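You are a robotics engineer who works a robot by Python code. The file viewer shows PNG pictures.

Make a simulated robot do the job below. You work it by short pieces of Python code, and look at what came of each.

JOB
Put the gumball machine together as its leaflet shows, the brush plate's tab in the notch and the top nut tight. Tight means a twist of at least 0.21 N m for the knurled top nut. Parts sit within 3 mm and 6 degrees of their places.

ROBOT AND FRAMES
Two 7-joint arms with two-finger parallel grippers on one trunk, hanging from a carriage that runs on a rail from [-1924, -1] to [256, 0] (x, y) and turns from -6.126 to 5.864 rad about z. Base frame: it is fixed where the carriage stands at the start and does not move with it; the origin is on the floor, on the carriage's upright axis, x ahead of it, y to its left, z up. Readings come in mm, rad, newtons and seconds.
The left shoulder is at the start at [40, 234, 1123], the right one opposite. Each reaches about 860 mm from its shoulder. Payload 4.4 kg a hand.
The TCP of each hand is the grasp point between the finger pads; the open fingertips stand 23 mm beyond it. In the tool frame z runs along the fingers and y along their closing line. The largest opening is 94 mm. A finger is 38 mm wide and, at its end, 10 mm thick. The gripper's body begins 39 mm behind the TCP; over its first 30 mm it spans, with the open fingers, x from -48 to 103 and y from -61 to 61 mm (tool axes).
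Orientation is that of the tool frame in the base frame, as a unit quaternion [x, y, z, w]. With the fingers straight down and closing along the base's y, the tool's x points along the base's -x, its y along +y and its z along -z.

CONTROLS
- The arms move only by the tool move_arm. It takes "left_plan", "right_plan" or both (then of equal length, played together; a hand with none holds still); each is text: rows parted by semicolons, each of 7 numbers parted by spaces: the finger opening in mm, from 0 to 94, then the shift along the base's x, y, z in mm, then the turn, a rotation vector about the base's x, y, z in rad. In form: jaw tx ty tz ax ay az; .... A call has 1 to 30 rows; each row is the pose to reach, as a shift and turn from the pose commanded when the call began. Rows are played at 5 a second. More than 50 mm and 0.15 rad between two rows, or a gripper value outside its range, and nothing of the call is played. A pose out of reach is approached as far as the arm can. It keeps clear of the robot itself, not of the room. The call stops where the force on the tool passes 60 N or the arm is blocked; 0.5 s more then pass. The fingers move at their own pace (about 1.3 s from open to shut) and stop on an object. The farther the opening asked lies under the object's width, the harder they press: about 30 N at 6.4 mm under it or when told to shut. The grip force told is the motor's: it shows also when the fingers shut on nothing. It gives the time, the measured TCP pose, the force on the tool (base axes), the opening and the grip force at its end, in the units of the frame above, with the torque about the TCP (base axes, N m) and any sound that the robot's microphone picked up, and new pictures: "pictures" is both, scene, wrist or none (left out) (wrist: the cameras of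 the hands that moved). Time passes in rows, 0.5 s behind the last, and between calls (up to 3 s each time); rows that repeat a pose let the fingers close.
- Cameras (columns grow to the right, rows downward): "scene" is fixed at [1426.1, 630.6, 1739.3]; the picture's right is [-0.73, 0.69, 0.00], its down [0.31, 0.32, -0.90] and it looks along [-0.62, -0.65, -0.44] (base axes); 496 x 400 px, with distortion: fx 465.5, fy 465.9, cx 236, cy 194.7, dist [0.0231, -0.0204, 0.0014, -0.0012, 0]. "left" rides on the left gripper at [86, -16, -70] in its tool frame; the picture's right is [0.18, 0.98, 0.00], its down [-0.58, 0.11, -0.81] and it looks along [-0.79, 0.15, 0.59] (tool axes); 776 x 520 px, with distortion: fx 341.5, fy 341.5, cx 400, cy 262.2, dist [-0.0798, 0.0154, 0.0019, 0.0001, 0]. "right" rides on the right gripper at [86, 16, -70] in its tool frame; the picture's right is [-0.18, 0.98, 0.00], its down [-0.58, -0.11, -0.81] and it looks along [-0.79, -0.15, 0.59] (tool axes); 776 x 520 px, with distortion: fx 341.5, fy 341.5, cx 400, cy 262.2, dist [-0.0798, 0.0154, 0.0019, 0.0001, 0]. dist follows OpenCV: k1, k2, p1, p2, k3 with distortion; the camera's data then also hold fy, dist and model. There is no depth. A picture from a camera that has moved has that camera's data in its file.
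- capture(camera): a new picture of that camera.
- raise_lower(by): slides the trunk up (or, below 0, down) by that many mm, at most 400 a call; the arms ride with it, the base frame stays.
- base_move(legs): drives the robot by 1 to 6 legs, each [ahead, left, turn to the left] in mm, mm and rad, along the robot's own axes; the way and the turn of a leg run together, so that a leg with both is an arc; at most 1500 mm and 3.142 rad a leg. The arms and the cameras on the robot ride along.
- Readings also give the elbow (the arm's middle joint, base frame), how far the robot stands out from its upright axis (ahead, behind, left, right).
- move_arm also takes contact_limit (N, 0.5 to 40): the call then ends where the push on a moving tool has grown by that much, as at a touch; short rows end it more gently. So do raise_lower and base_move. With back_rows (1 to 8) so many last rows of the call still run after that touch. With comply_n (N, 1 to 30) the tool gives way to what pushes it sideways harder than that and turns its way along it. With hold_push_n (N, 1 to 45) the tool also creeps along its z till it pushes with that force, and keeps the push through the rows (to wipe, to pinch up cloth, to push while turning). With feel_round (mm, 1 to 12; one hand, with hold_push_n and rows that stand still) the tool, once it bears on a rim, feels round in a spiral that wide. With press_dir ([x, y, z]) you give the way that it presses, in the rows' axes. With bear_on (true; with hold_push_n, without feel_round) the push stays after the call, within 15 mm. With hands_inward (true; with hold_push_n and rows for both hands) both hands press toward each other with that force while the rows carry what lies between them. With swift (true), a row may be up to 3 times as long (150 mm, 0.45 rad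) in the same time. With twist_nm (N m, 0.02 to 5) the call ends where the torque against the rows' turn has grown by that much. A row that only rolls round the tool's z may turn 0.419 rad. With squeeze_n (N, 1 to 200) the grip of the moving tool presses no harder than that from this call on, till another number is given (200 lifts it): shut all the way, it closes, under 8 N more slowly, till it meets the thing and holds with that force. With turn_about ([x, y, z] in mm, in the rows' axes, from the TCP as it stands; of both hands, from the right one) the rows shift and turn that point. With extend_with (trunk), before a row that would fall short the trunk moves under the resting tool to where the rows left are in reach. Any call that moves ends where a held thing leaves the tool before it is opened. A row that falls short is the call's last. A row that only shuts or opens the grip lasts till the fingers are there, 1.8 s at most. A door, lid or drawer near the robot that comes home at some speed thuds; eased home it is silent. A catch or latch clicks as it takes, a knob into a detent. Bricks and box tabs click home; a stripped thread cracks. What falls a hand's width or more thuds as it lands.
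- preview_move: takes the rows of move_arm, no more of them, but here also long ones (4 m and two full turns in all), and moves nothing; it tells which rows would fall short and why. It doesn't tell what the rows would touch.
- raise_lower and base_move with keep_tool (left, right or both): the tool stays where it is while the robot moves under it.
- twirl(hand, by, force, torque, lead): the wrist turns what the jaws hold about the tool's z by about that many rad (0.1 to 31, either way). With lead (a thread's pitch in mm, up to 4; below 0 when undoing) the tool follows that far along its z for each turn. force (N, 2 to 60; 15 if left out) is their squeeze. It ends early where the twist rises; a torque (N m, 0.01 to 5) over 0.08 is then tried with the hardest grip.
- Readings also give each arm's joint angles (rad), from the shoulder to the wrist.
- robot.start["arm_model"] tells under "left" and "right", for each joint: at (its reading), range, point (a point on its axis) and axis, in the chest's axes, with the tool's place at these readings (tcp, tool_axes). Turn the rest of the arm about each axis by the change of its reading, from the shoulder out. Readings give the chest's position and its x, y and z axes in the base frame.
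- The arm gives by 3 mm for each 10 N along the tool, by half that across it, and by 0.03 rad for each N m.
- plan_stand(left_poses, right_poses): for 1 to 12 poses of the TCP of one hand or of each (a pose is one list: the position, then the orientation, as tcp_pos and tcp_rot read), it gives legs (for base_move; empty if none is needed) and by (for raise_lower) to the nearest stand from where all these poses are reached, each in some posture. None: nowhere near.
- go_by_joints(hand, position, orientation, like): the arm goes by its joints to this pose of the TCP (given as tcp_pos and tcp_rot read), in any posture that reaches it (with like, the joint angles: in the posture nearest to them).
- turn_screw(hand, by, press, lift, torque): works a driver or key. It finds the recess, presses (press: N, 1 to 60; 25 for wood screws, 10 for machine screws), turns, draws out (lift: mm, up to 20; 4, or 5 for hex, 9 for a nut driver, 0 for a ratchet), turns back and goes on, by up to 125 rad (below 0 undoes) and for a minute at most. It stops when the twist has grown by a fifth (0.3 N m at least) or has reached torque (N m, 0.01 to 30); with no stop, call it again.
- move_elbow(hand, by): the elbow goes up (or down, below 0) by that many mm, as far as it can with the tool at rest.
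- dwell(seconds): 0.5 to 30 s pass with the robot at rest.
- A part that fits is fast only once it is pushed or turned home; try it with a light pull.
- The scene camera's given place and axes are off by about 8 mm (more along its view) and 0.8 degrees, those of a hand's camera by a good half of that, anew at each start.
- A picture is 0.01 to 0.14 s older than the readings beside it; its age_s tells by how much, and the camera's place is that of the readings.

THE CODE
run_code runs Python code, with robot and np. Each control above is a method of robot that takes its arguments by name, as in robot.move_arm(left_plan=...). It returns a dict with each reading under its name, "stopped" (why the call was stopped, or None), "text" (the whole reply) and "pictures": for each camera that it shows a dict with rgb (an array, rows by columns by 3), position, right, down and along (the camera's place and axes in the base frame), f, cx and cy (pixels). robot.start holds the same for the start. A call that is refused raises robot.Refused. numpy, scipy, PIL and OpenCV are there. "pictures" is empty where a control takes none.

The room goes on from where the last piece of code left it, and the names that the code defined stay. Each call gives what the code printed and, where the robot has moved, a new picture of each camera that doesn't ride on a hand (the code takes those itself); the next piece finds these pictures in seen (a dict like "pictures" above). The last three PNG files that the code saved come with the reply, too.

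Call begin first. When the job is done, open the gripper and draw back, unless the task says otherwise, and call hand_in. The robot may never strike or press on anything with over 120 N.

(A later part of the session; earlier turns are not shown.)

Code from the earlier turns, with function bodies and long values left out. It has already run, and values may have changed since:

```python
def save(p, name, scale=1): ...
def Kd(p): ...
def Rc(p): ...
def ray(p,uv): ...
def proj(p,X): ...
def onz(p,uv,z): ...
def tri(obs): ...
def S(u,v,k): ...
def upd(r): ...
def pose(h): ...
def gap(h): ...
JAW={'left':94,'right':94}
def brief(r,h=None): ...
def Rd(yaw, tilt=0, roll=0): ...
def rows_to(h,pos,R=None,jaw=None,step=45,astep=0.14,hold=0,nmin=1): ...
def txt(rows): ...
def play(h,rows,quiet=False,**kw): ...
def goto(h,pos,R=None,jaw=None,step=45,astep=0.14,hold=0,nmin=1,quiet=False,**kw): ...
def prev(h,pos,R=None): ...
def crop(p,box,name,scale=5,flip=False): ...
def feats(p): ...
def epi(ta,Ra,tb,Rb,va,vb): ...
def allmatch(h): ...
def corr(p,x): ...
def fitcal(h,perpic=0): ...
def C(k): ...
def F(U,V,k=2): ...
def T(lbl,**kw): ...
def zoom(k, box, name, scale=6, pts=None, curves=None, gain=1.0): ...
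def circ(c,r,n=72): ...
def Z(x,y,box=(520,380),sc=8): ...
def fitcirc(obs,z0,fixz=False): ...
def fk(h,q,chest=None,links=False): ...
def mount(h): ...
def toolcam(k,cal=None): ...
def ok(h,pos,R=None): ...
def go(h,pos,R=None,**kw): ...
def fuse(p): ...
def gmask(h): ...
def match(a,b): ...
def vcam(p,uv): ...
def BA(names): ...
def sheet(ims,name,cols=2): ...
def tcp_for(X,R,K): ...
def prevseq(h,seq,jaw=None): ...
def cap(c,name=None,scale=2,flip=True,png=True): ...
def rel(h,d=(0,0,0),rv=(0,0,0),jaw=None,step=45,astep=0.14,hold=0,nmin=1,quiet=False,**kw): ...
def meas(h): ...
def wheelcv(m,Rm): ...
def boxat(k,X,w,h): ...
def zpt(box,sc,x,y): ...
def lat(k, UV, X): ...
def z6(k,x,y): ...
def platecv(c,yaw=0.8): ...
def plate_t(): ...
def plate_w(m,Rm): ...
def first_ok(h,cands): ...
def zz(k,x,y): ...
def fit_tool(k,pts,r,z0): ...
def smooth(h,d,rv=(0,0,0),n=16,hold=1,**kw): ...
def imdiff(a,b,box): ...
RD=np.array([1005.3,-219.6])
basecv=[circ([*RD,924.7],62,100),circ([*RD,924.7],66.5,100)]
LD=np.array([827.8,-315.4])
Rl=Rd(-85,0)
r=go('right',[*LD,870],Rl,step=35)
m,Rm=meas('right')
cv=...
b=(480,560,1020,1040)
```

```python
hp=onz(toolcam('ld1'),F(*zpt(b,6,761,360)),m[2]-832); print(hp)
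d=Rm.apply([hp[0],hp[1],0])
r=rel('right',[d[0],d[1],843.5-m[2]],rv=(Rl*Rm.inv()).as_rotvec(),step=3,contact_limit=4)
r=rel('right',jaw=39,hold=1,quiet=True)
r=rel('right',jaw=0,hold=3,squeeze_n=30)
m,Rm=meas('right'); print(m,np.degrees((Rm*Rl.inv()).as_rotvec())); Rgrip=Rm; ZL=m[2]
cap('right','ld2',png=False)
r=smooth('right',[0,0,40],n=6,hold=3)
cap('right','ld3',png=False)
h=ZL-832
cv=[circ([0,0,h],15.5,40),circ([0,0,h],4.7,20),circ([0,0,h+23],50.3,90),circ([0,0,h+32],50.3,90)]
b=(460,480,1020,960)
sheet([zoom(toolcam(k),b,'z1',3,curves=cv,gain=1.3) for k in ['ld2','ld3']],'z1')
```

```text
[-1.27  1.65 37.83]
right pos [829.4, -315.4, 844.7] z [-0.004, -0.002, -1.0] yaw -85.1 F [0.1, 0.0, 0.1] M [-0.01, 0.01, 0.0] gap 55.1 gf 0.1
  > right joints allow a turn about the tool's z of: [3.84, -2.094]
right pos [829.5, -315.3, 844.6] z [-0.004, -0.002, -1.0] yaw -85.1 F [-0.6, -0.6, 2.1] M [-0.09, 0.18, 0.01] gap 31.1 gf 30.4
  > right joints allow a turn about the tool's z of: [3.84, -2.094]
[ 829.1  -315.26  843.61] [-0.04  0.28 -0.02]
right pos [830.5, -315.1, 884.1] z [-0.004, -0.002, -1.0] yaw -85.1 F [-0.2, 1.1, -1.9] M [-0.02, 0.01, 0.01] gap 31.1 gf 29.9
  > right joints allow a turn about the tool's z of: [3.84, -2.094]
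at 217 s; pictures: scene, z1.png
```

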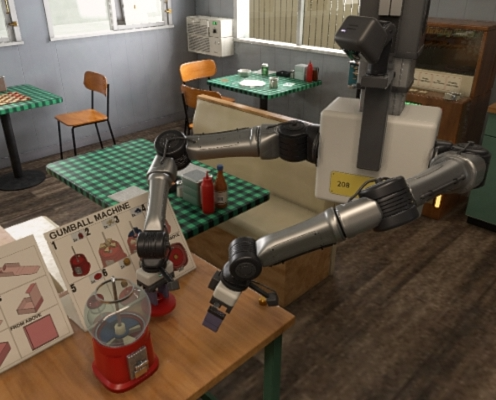

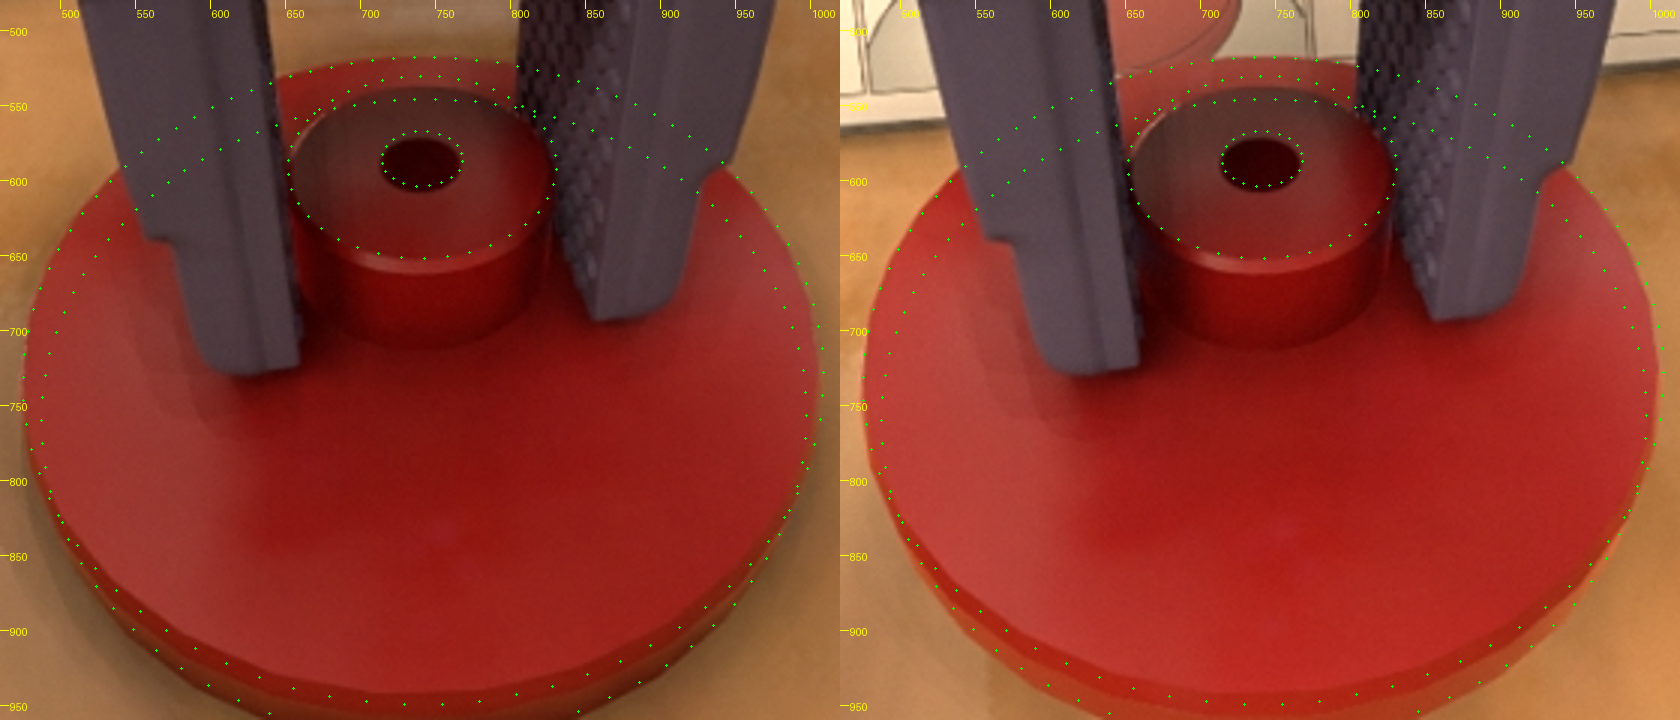

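```python
r=smooth('right',[0,0,268],n=14)
Rl2=Rd(-137,0)
r=go('right',[*RD,1150],Rl2,step=20,astep=0.08)
r=rel('right',[0,0,-15],nmin=3)
m,Rm=meas('right'); print(m,np.degrees((Rm*Rl2.inv()).as_rotvec()))
r=go('left',*first_ok('left',[([890,-90,1070],Rd(-58,65)),([880,-70,1070],Rd(-62,65)),([860,-50,1070],Rd(-62,62))])); print(r['left_joint angles'])
cap('left','ld4',png=False); cap('right','ld5',png=False)
def lidcv(m,Rm): return [m+Rm.apply(c+[0.4,0.2,0]) for c in [circ([0,0,43.6],50.3,90),circ([0,0,43.6],46.5,90),circ([0,0,11.6],15.5,30)]]
zoom('ld4',boxat('ld4',[*RD,1085],360,260),'z1',9,curves=lidcv(m,Rm),pts=[[*RD,z] for z in (1020,1040,1060,1081.5)]+[m+Rm.apply([0.4,0.2,z]) for z in (37,27)],gain=1.3);
```

```text
right pos [829.2, -314.9, 1151.8] z [-0.004, -0.002, -1.0] yaw -85.1 F [-0.4, 0.5, -0.6] M [0.0, 0.01, 0.01] gap 31.1 gf 30.5
  > right joints allow a turn about the tool's z of: [3.84, -2.094]
right pos [1004.8, -219.6, 1150.7] z [-0.003, -0.003, -1.0] yaw -136.9 F [-0.3, 0.0, -0.9] M [-0.02, 0.02, -0.02] gap 31.1 gf 29.8
  > right joints allow a turn about the tool's z of: [3.142, -2.793]
right pos [1005.6, -219.2, 1134.9] z [-0.003, -0.003, -1.0] yaw -136.8 F [0.4, 0.0, -2.0] M [-0.01, 0.0, -0.01] gap 31.1 gf 29.8
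  > right joints allow a turn about the tool's z of: [3.142, -2.793]
[1004.77 -219.73 1135.16] [-0.21  0.15  0.06]
left pos [888.2, -90.5, 1069.5] z [0.486, -0.766, -0.42] yaw -57.9 F [0.1, -0.5, 0.5] M [0.01, 0.0, -0.01] gap 94.0 gf 0.1
  > left joints allow a turn about the tool's z of: [5.585, -2.094]
[1.463, -0.215, -1.805, 0.986, -0.949, 0.243, 2.499]
at 225 s; pictures: scene, z1.png
```

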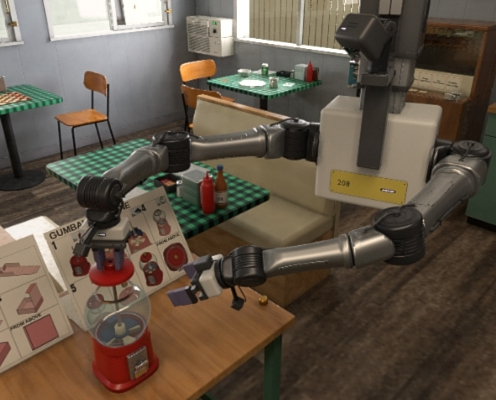

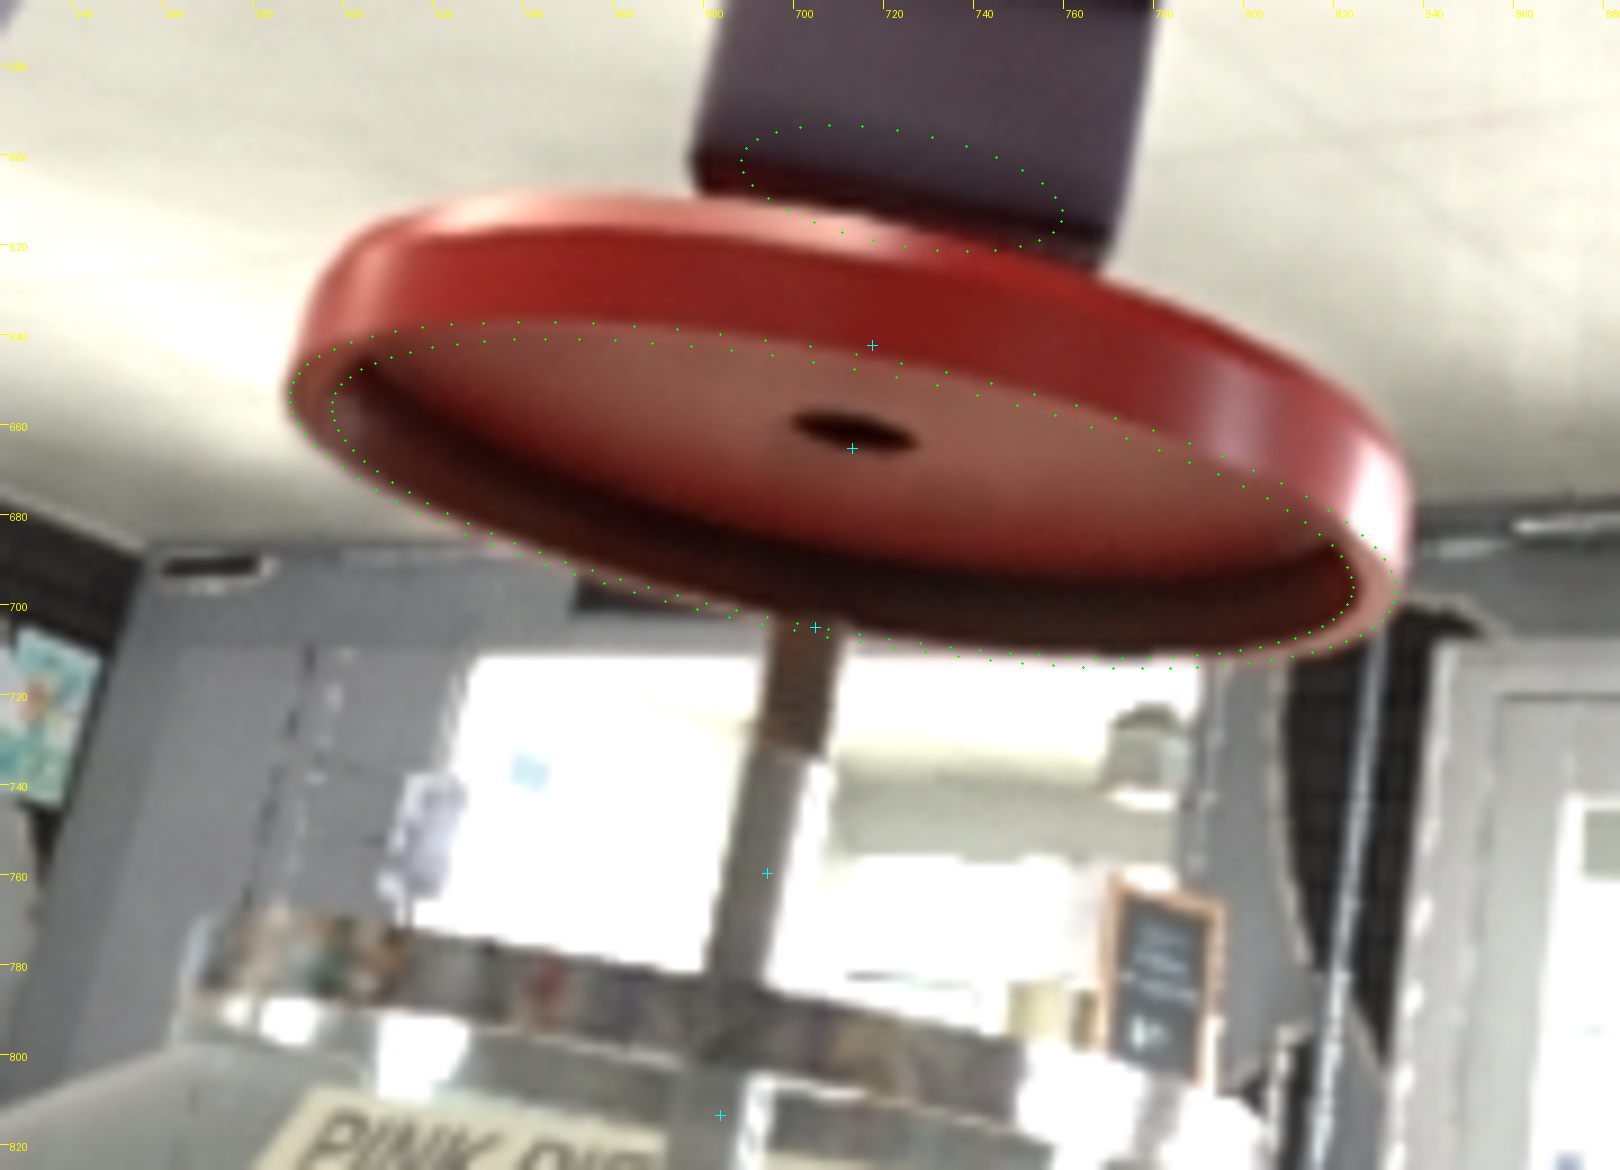

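```python
tcv=[Rm.inv().apply(c-m) for c in [circ([*RD,1045],45,90),circ([*RD,924.7],66.5,90),circ([*RD,922.5],60,90)]]
zoom(toolcam('ld5'),(400,600,1100,1040),'z1',5,curves=tcv,gain=1.3);
```

```text
at 225 s; pictures: z1.png
```

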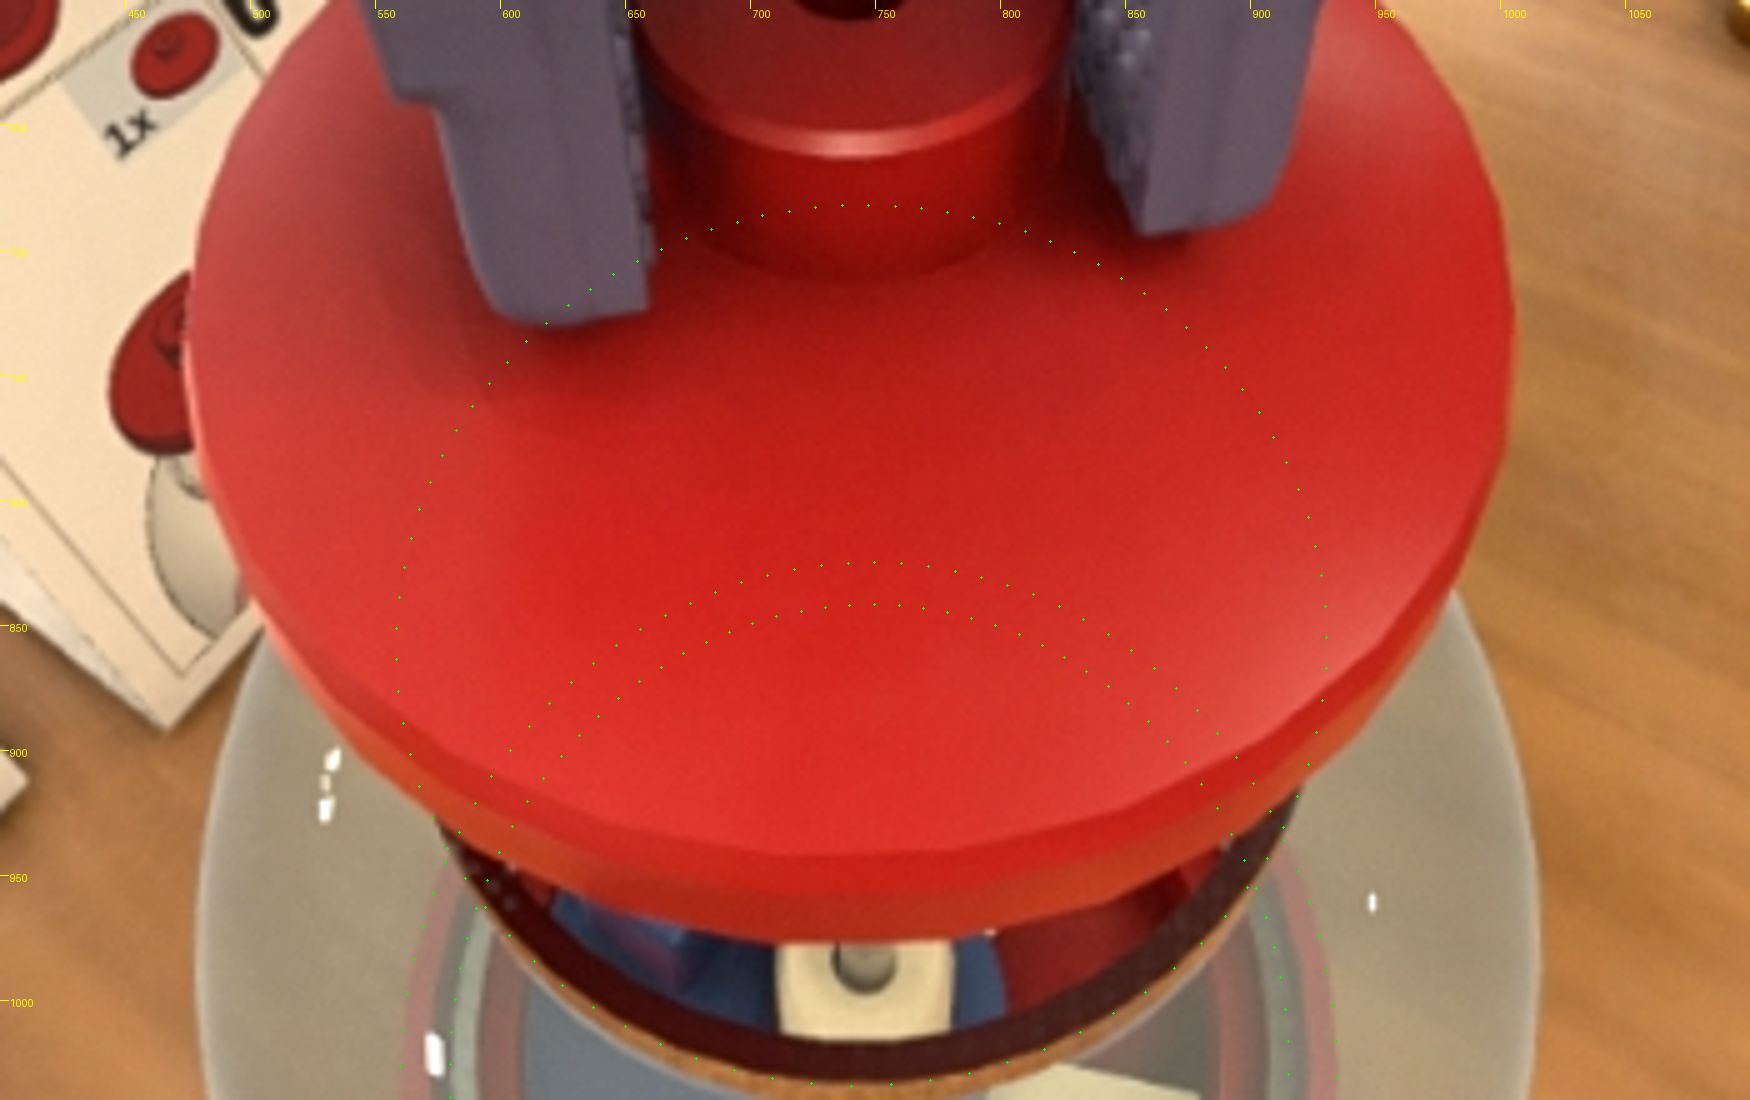

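```python
r=rel('right',[0.4,0.35,-13],nmin=4)
r=rel('right',[0,0,-25],step=1,contact_limit=3,hold=2)
m,Rm=meas('right'); print(m)
cap('left','ld6',png=False)
zoom('ld6',boxat('ld6',[*RD,1065],360,260),'z1',7,curves=lidcv(m,Rm),pts=[[*RD,z] for z in (1020,1040,1060,1081.5)]);
```

```text
right pos [1006.0, -219.7, 1121.6] z [-0.003, -0.003, -1.0] yaw -136.8 F [-0.3, -0.4, -0.6] M [0.02, 0.02, -0.02] gap 31.1 gf 29.7
  > right joints allow a turn about the tool's z of: [3.142, -2.793]
right pos [1007.4, -219.4, 1098.3] z [-0.003, -0.003, -1.0] yaw -136.8 F [-0.3, 0.4, -2.0] M [0.01, 0.0, -0.02] gap 31.1 gf 30.1
  > right joints allow a turn about the tool's z of: [3.142, -2.793]
[1006.02 -219.7  1097.4 ]
at 232 s; pictures: scene, z1.png
```

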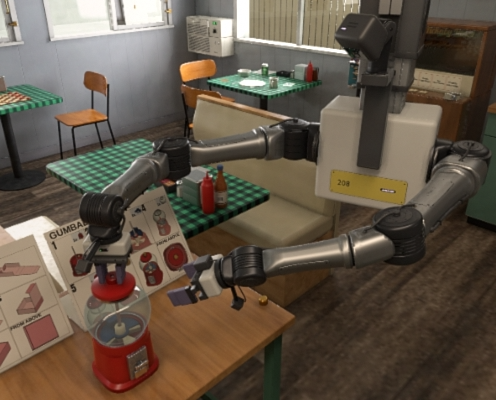

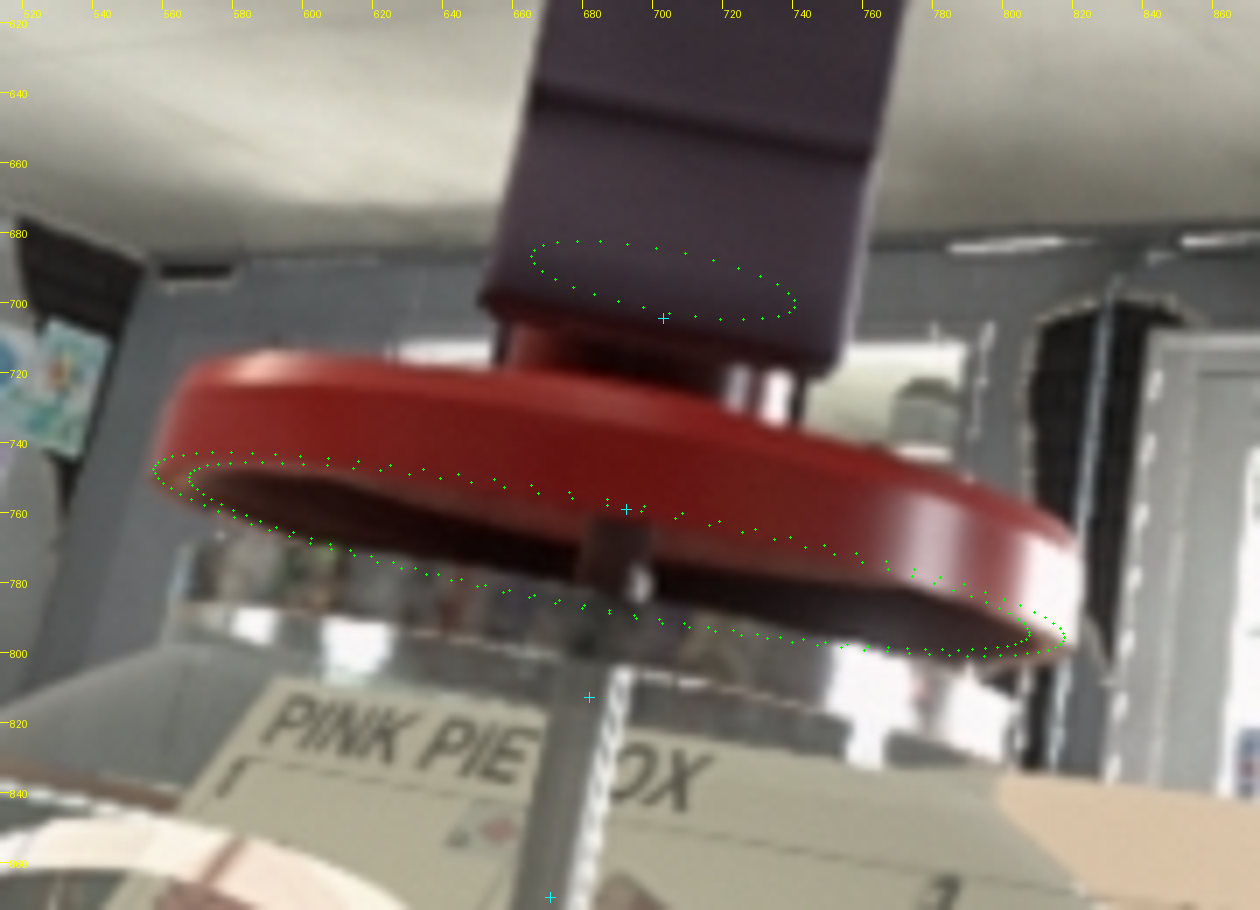

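```python
r=rel('right',[0,0,-21],step=0.8,contact_limit=3.5,hold=2)
m,Rm=meas('right'); print(m)
cap('left','ld7',png=False);cap('right','ld8',png=False)
a=zoom('ld7',boxat('ld7',[*RD,1055],360,260),'z1',6,curves=lidcv(m,Rm),pts=[[*RD,z] for z in (1020,1040,1060,1081.5)]);
c=zoom('ld8',(600,470,900,730),'z1',6,gain=1.3)
sheet([a,c],'z1')
```

```text
right pos [1006.4, -220.2, 1081.8] z [-0.002, -0.001, -1.0] yaw -136.8 F [0.5, -0.1, 0.8] M [0.06, 0.05, 0.01] gap 31.1 gf 30.3
STOPPED: stopped in row 23 (right hand): the force on the tool changed by as much as was asked; the commanded pose now lies on the row's line, as far along as the tool got
  > right joints allow a turn about the tool's z of: [3.142, -2.793]
  > stopped in row 23 (right hand): the force on the tool changed by as much as was asked; the commanded pose now lies on the row's line, as far along as the tool got
[1005.43 -219.85 1081.99]
at 237 s; pictures: scene, z1.png
```

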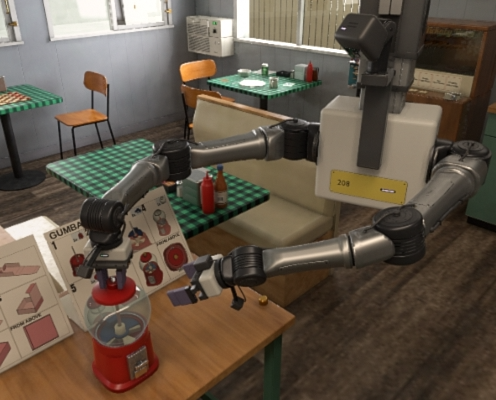

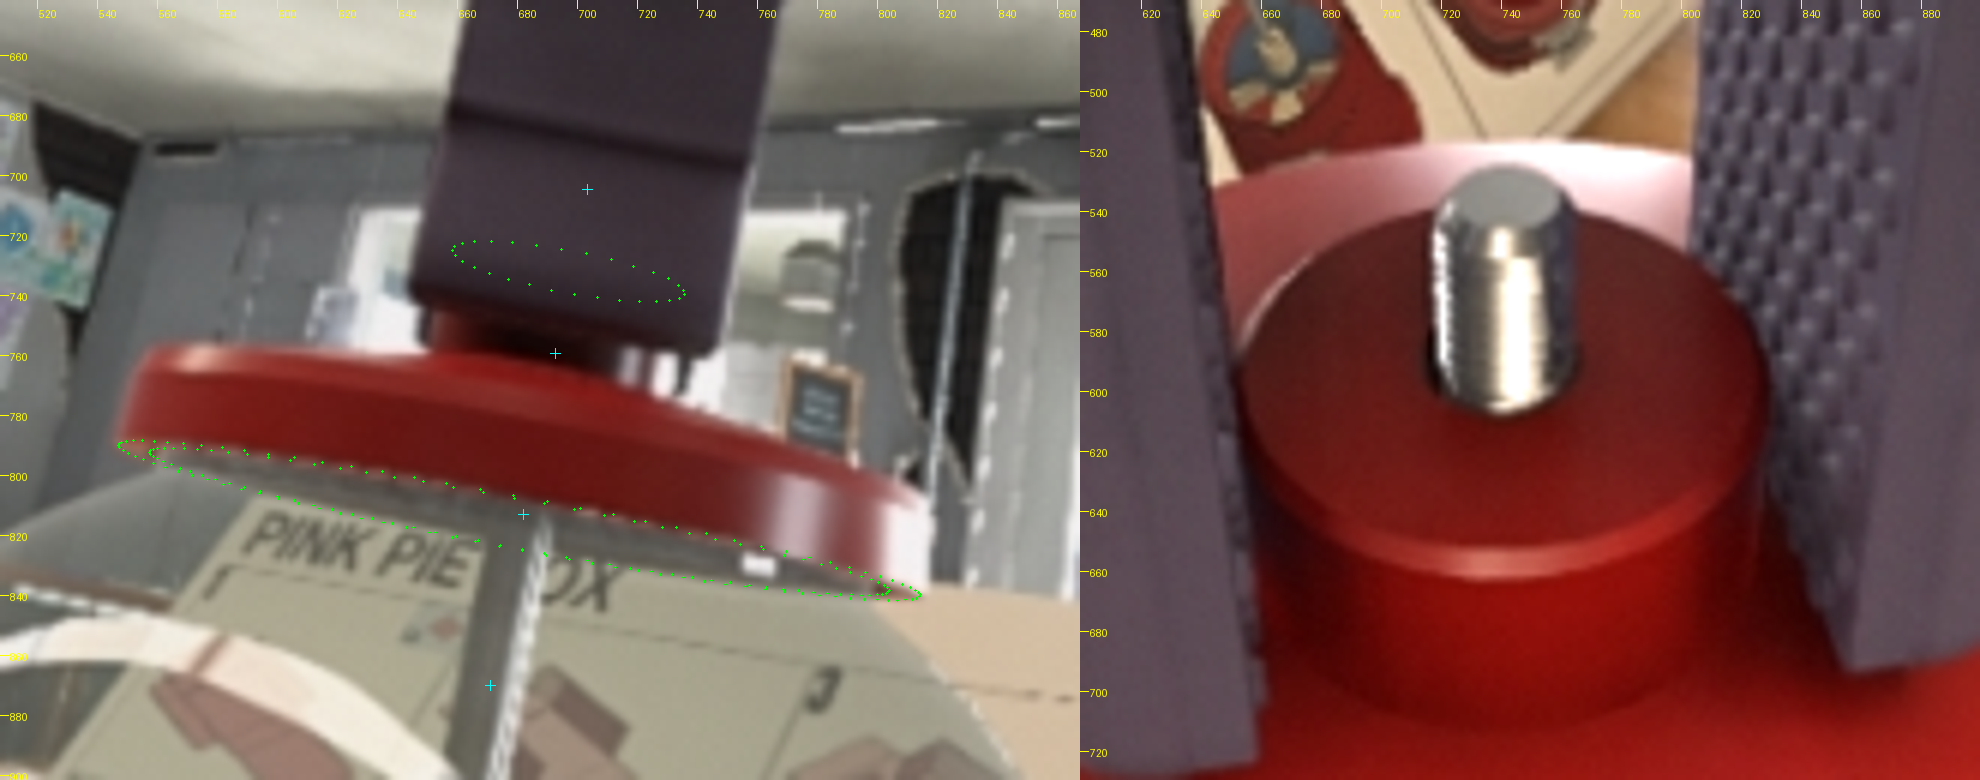

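```python
r=rel('right',jaw=50,hold=3)
r=rel('right',[0,0,25],step=5,contact_limit=4)
cap('right','ld9',png=False); m9,Rm9=meas('right'); print(m9)
r=rel('right',[0,0,45],step=25)
r=go('left',[760,120,1130],Rd(-70,40))
NT=np.array([569.9,-138.1])
cv=[circ([*NT,800],13.5,40),circ([*NT,813],13.5,40),circ([*NT,817],10,40)]
sheet([zoom(k,boxat(k,[*NT,808],130,130),'z1',12,curves=cv) for k in ['p1','p2','s6','l3']],'z1')
zoom('ld9',(480,500,1020,1040),'z2',4,curves=[circ([*RD,1070.4],15.5,40),circ([*RD,1081.5],3,12),circ([*RD,1038.5],50.3,90)]);
```

```text
right pos [1006.4, -220.2, 1081.9] z [-0.002, -0.001, -1.0] yaw -136.8 F [-0.2, -0.4, -0.8] M [-0.04, -0.01, 0.01] gap 50.0 gf 0.1
  > right joints allow a turn about the tool's z of: [3.142, -2.793]
right pos [1005.3, -220.2, 1108.3] z [-0.002, -0.001, -1.0] yaw -136.8 F [1.2, 0.2, 0.2] M [0.01, 0.01, 0.04] gap 50.0 gf 0.0
  > right joints allow a turn about the tool's z of: [3.142, -2.793]
[1005.24 -220.08 1107.66]
right pos [1006.4, -218.1, 1152.9] z [-0.002, -0.001, -1.0] yaw -136.8 F [-0.2, 0.6, -0.2] M [0.0, -0.03, -0.01] gap 50.0 gf 0.0
  > right joints allow a turn about the tool's z of: [3.142, -2.793]
left pos [759.9, 119.4, 1131.5] z [0.218, -0.604, -0.767] yaw -70.3 F [0.1, 0.4, 0.4] M [0.06, 0.02, -0.02] gap 94.0 gf 0.0
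  > left joints allow a turn about the tool's z of: [5.76, -1.396]
at 242 s; pictures: scene, z1.png, z2.png
```

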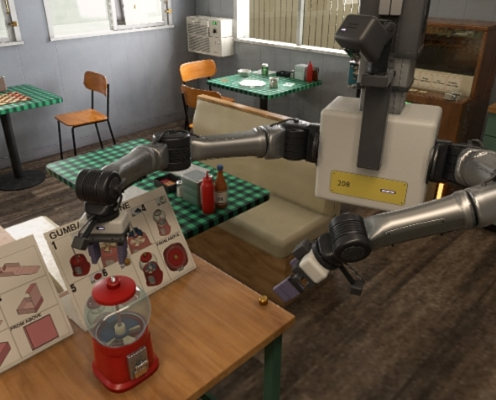

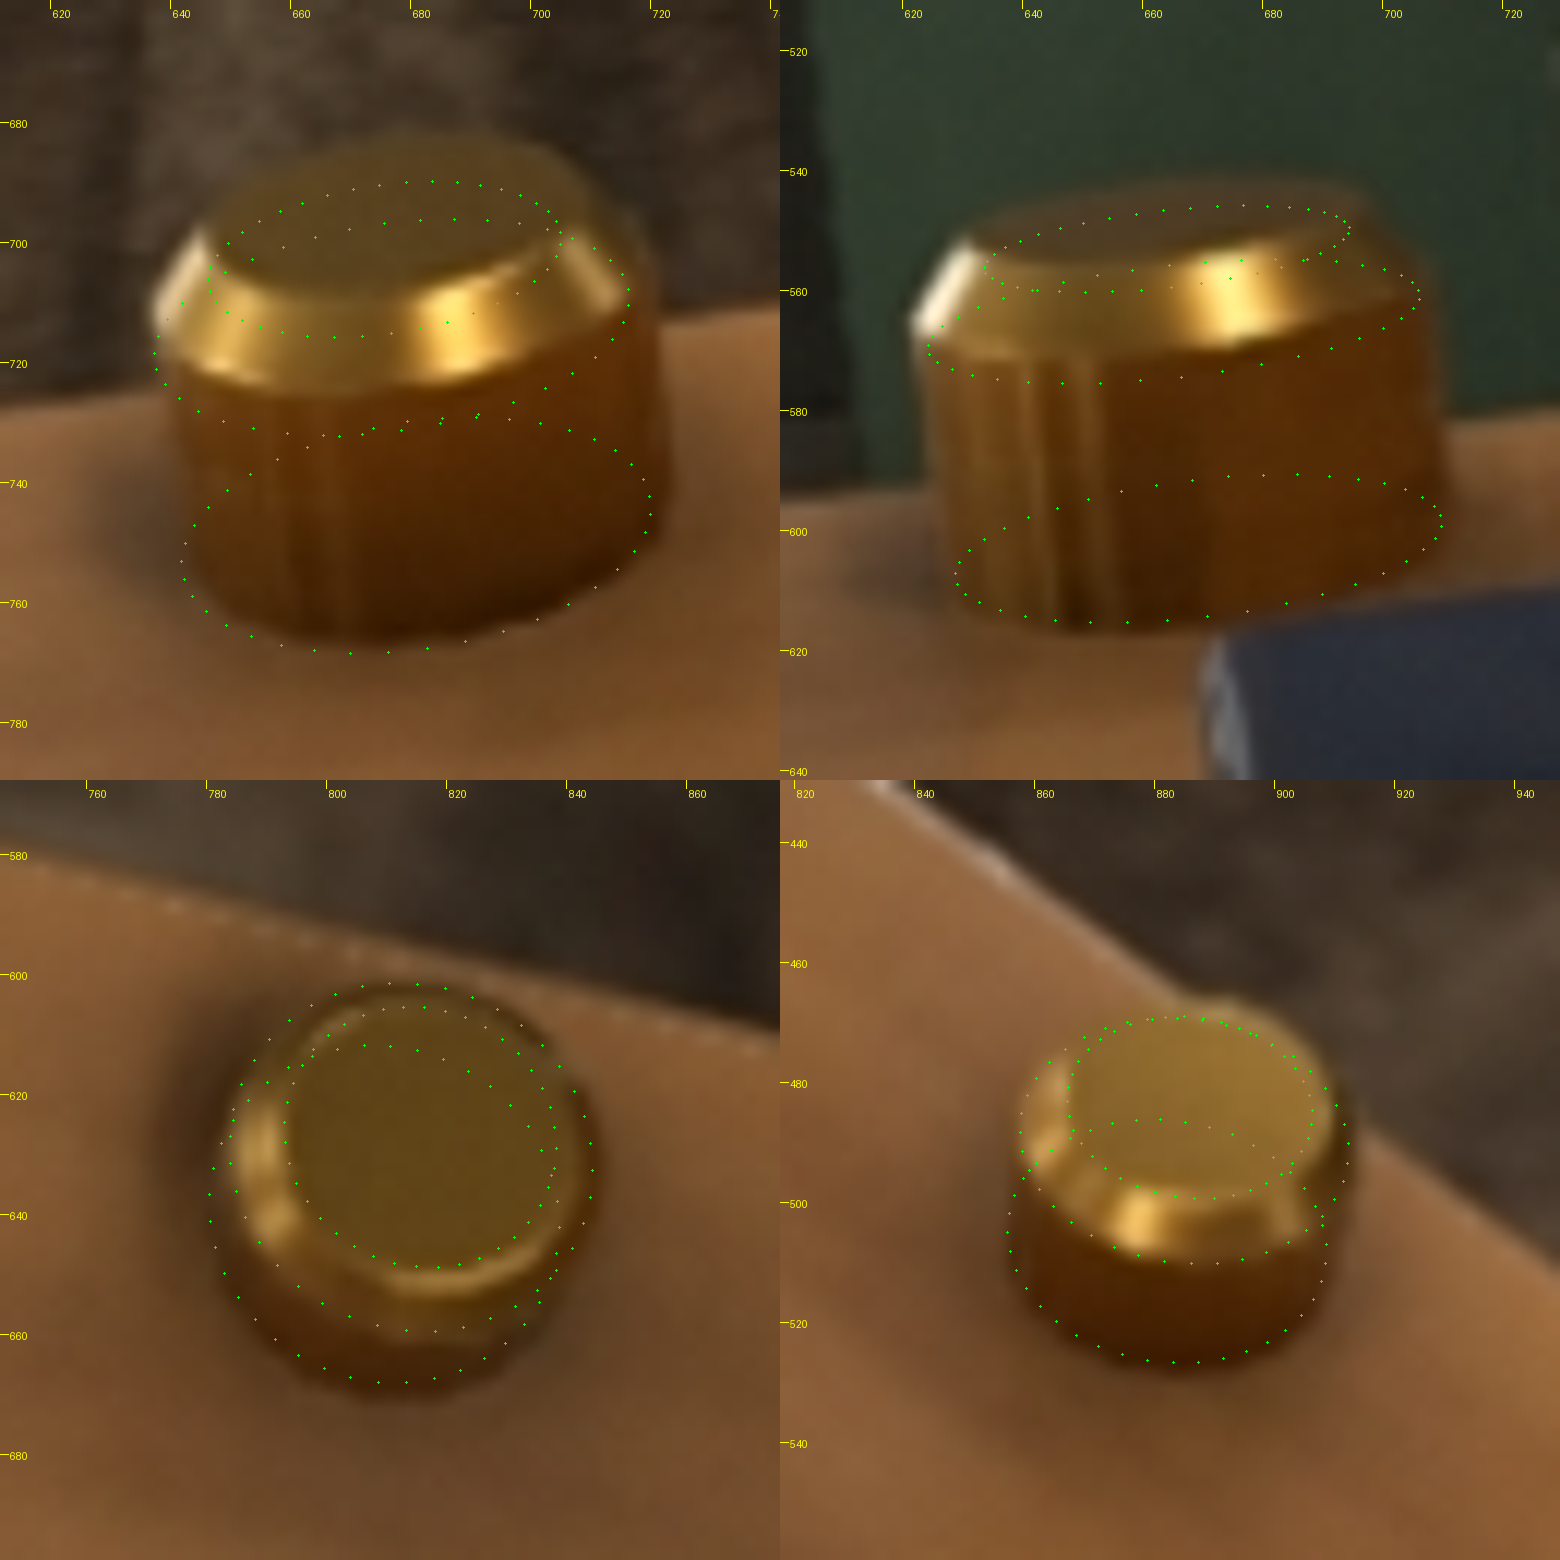

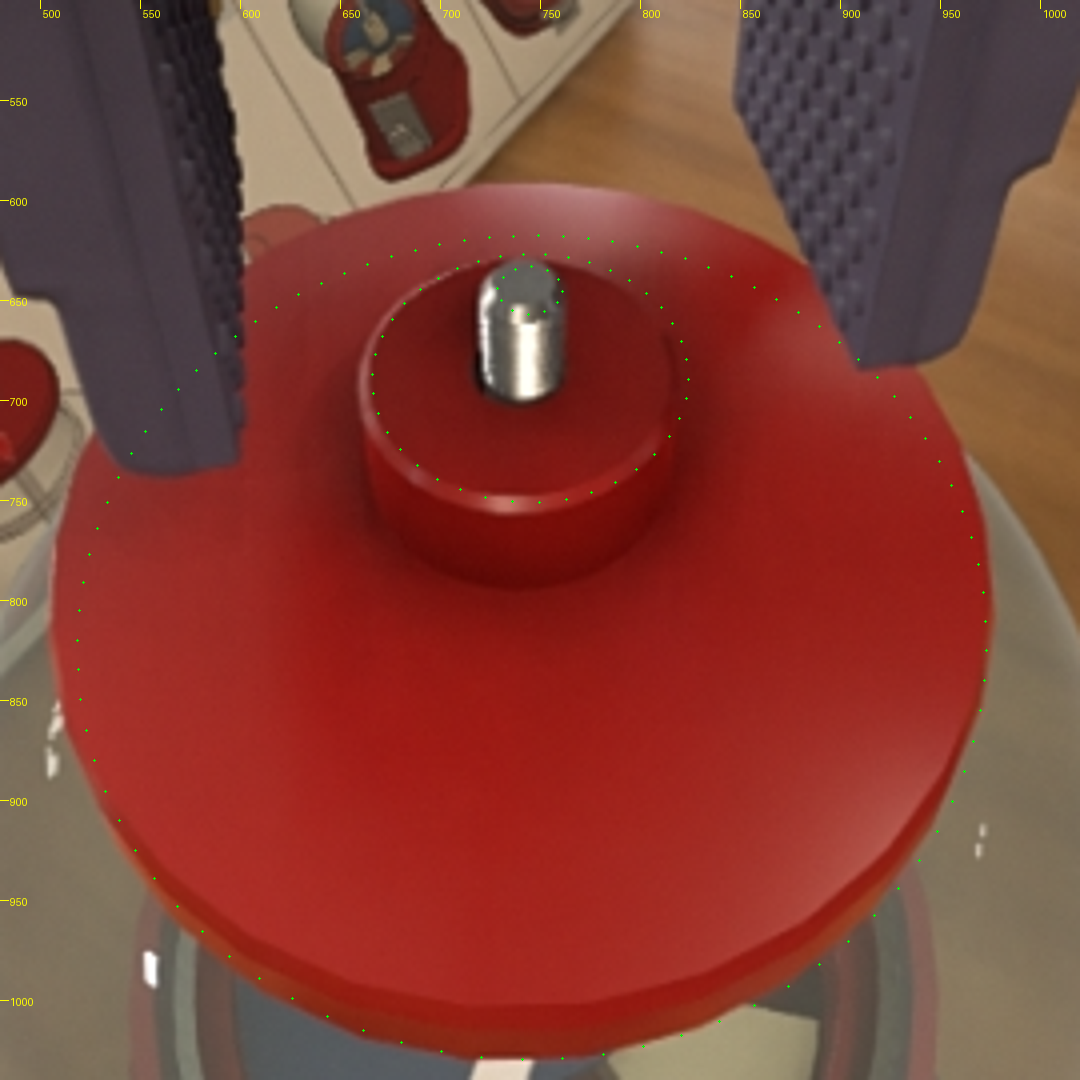

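```python
NT=np.array([569.7,-137.9]); Rn=Rd(-137,0)
r=go('right',[720,-200,1130],Rn)
r=go('right',[600,-150,950],Rn)
r=go('right',[*NT,856],Rn,step=25); print(r['right_elbow'],r['right_joint angles'])
m,Rm=meas('right'); print(m,np.degrees((Rm*Rn.inv()).as_rotvec()))
cap('right','n1',png=False)
def nutcv(c): return [circ([c[0],c[1],c[2]],14,40),circ([c[0],c[1],c[2]+14],14,40),circ([c[0],c[1],c[2]+18],10.6,40)]
b=(580,560,920,860)
zoom('n1',b,'z1',8,curves=nutcv([*NT,800]),gain=1.2);
```

```text
right pos [720.6, -201.3, 1129.2] z [0.006, -0.004, -1.0] yaw -137.3 F [-0.1, -0.9, -0.2] M [0.02, -0.03, 0.0] gap 50.0 gf 0.0
  > right joints allow a turn about the tool's z of: [2.443, -3.491]
right pos [600.3, -149.6, 951.8] z [0.001, -0.002, -1.0] yaw -136.9 F [0.1, 0.0, -0.1] M [0.0, -0.02, 0.01] gap 50.0 gf 0.0
  > right joints allow a turn about the tool's z of: [2.094, -4.189]
right pos [567.3, -138.2, 855.6] z [-0.002, -0.001, -1.0] yaw -136.9 F [-0.3, 0.7, -0.1] M [-0.01, -0.01, -0.02] gap 50.0 gf 0.1
  > right joints allow a turn about the tool's z of: [2.094, -4.363]
[636.5, -437.2, 1132.8] [0.988, 1.04, -1.883, 2.379, -2.396, 1.278, 1.115]
[ 567.84 -138.23  855.61] [0.   0.09 0.09]
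at 247 s; pictures: scene, z1.png
```

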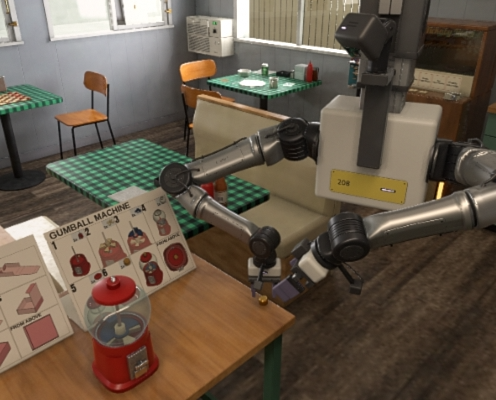

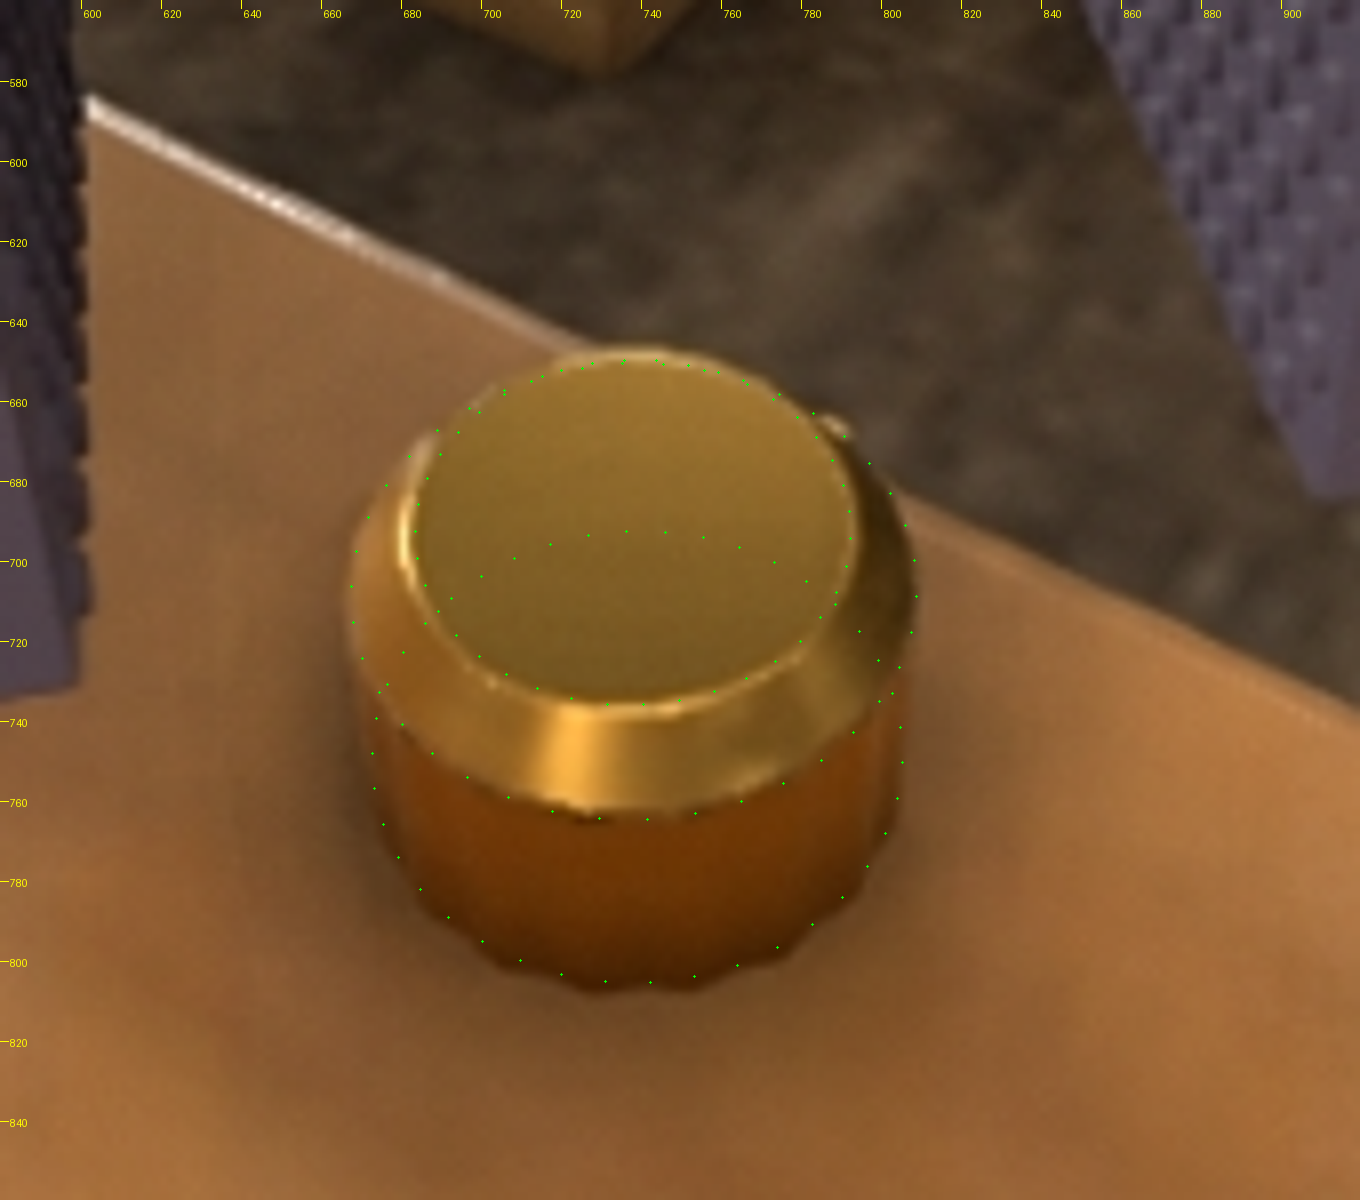

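```python
r=rel('right',[*(NT-m[:2]),845-m[2]],rv=(Rn*Rm.inv()).as_rotvec(),nmin=3)
m,Rm=meas('right'); print(m)
cap('right','n2',png=False)
def roll(h,a,**kw):
    z=pose(h)[1].apply([0,0,1]); z=np.array([0,0,-1.]) if z[2]<-0.9995 else z
    n=int(np.ceil(abs(a)/0.14)); rows=[[JAW[h],0,0,0,*(z*a*i/n)] for i in range(1,n+1)]
    t=robot.preview_move(**{h+'_plan':txt(rows)})['text']; assert 'every row is in reach' in t, t
    return play(h,rows,**kw)
r=roll('right',-np.pi); print(r['right_elbow'],r['right_joint angles'])
m2,Rm2=meas('right'); print(m2)
cap('right','n3',png=False)
b=(630,560,850,800)
sheet([zoom(toolcam(k),b,'z1',8,curves=[circ([0,0,27],10.8,40),circ([0,0,31],14,40),circ([0,0,45],14,40)],gain=1.2) for k in ['n2','n3']],'z1')
```

```text
right pos [570.5, -136.0, 845.0] z [0.0, 0.0, -1.0] yaw -136.9 F [1.9, -0.6, -0.6] M [0.03, -0.01, -0.01] gap 50.0 gf 0.1
  > right joints allow a turn about the tool's z of: [2.094, -4.363]
[ 570.47 -136.71  844.77]
right pos [570.3, -138.6, 844.3] z [0.001, -0.002, -1.0] yaw 43.3 F [-0.3, 0.2, -1.2] M [0.03, -0.02, 0.0] gap 50.0 gf 0.0
  > right joints allow a turn about the tool's z of: [6.109, -1.222]
[671.9, -406.8, 1163.0] [1.232, 0.956, -2.196, 2.349, -2.41, 1.147, -1.894]
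[ 570.19 -137.76  844.11]
at 253 s; pictures: scene, z1.png
```

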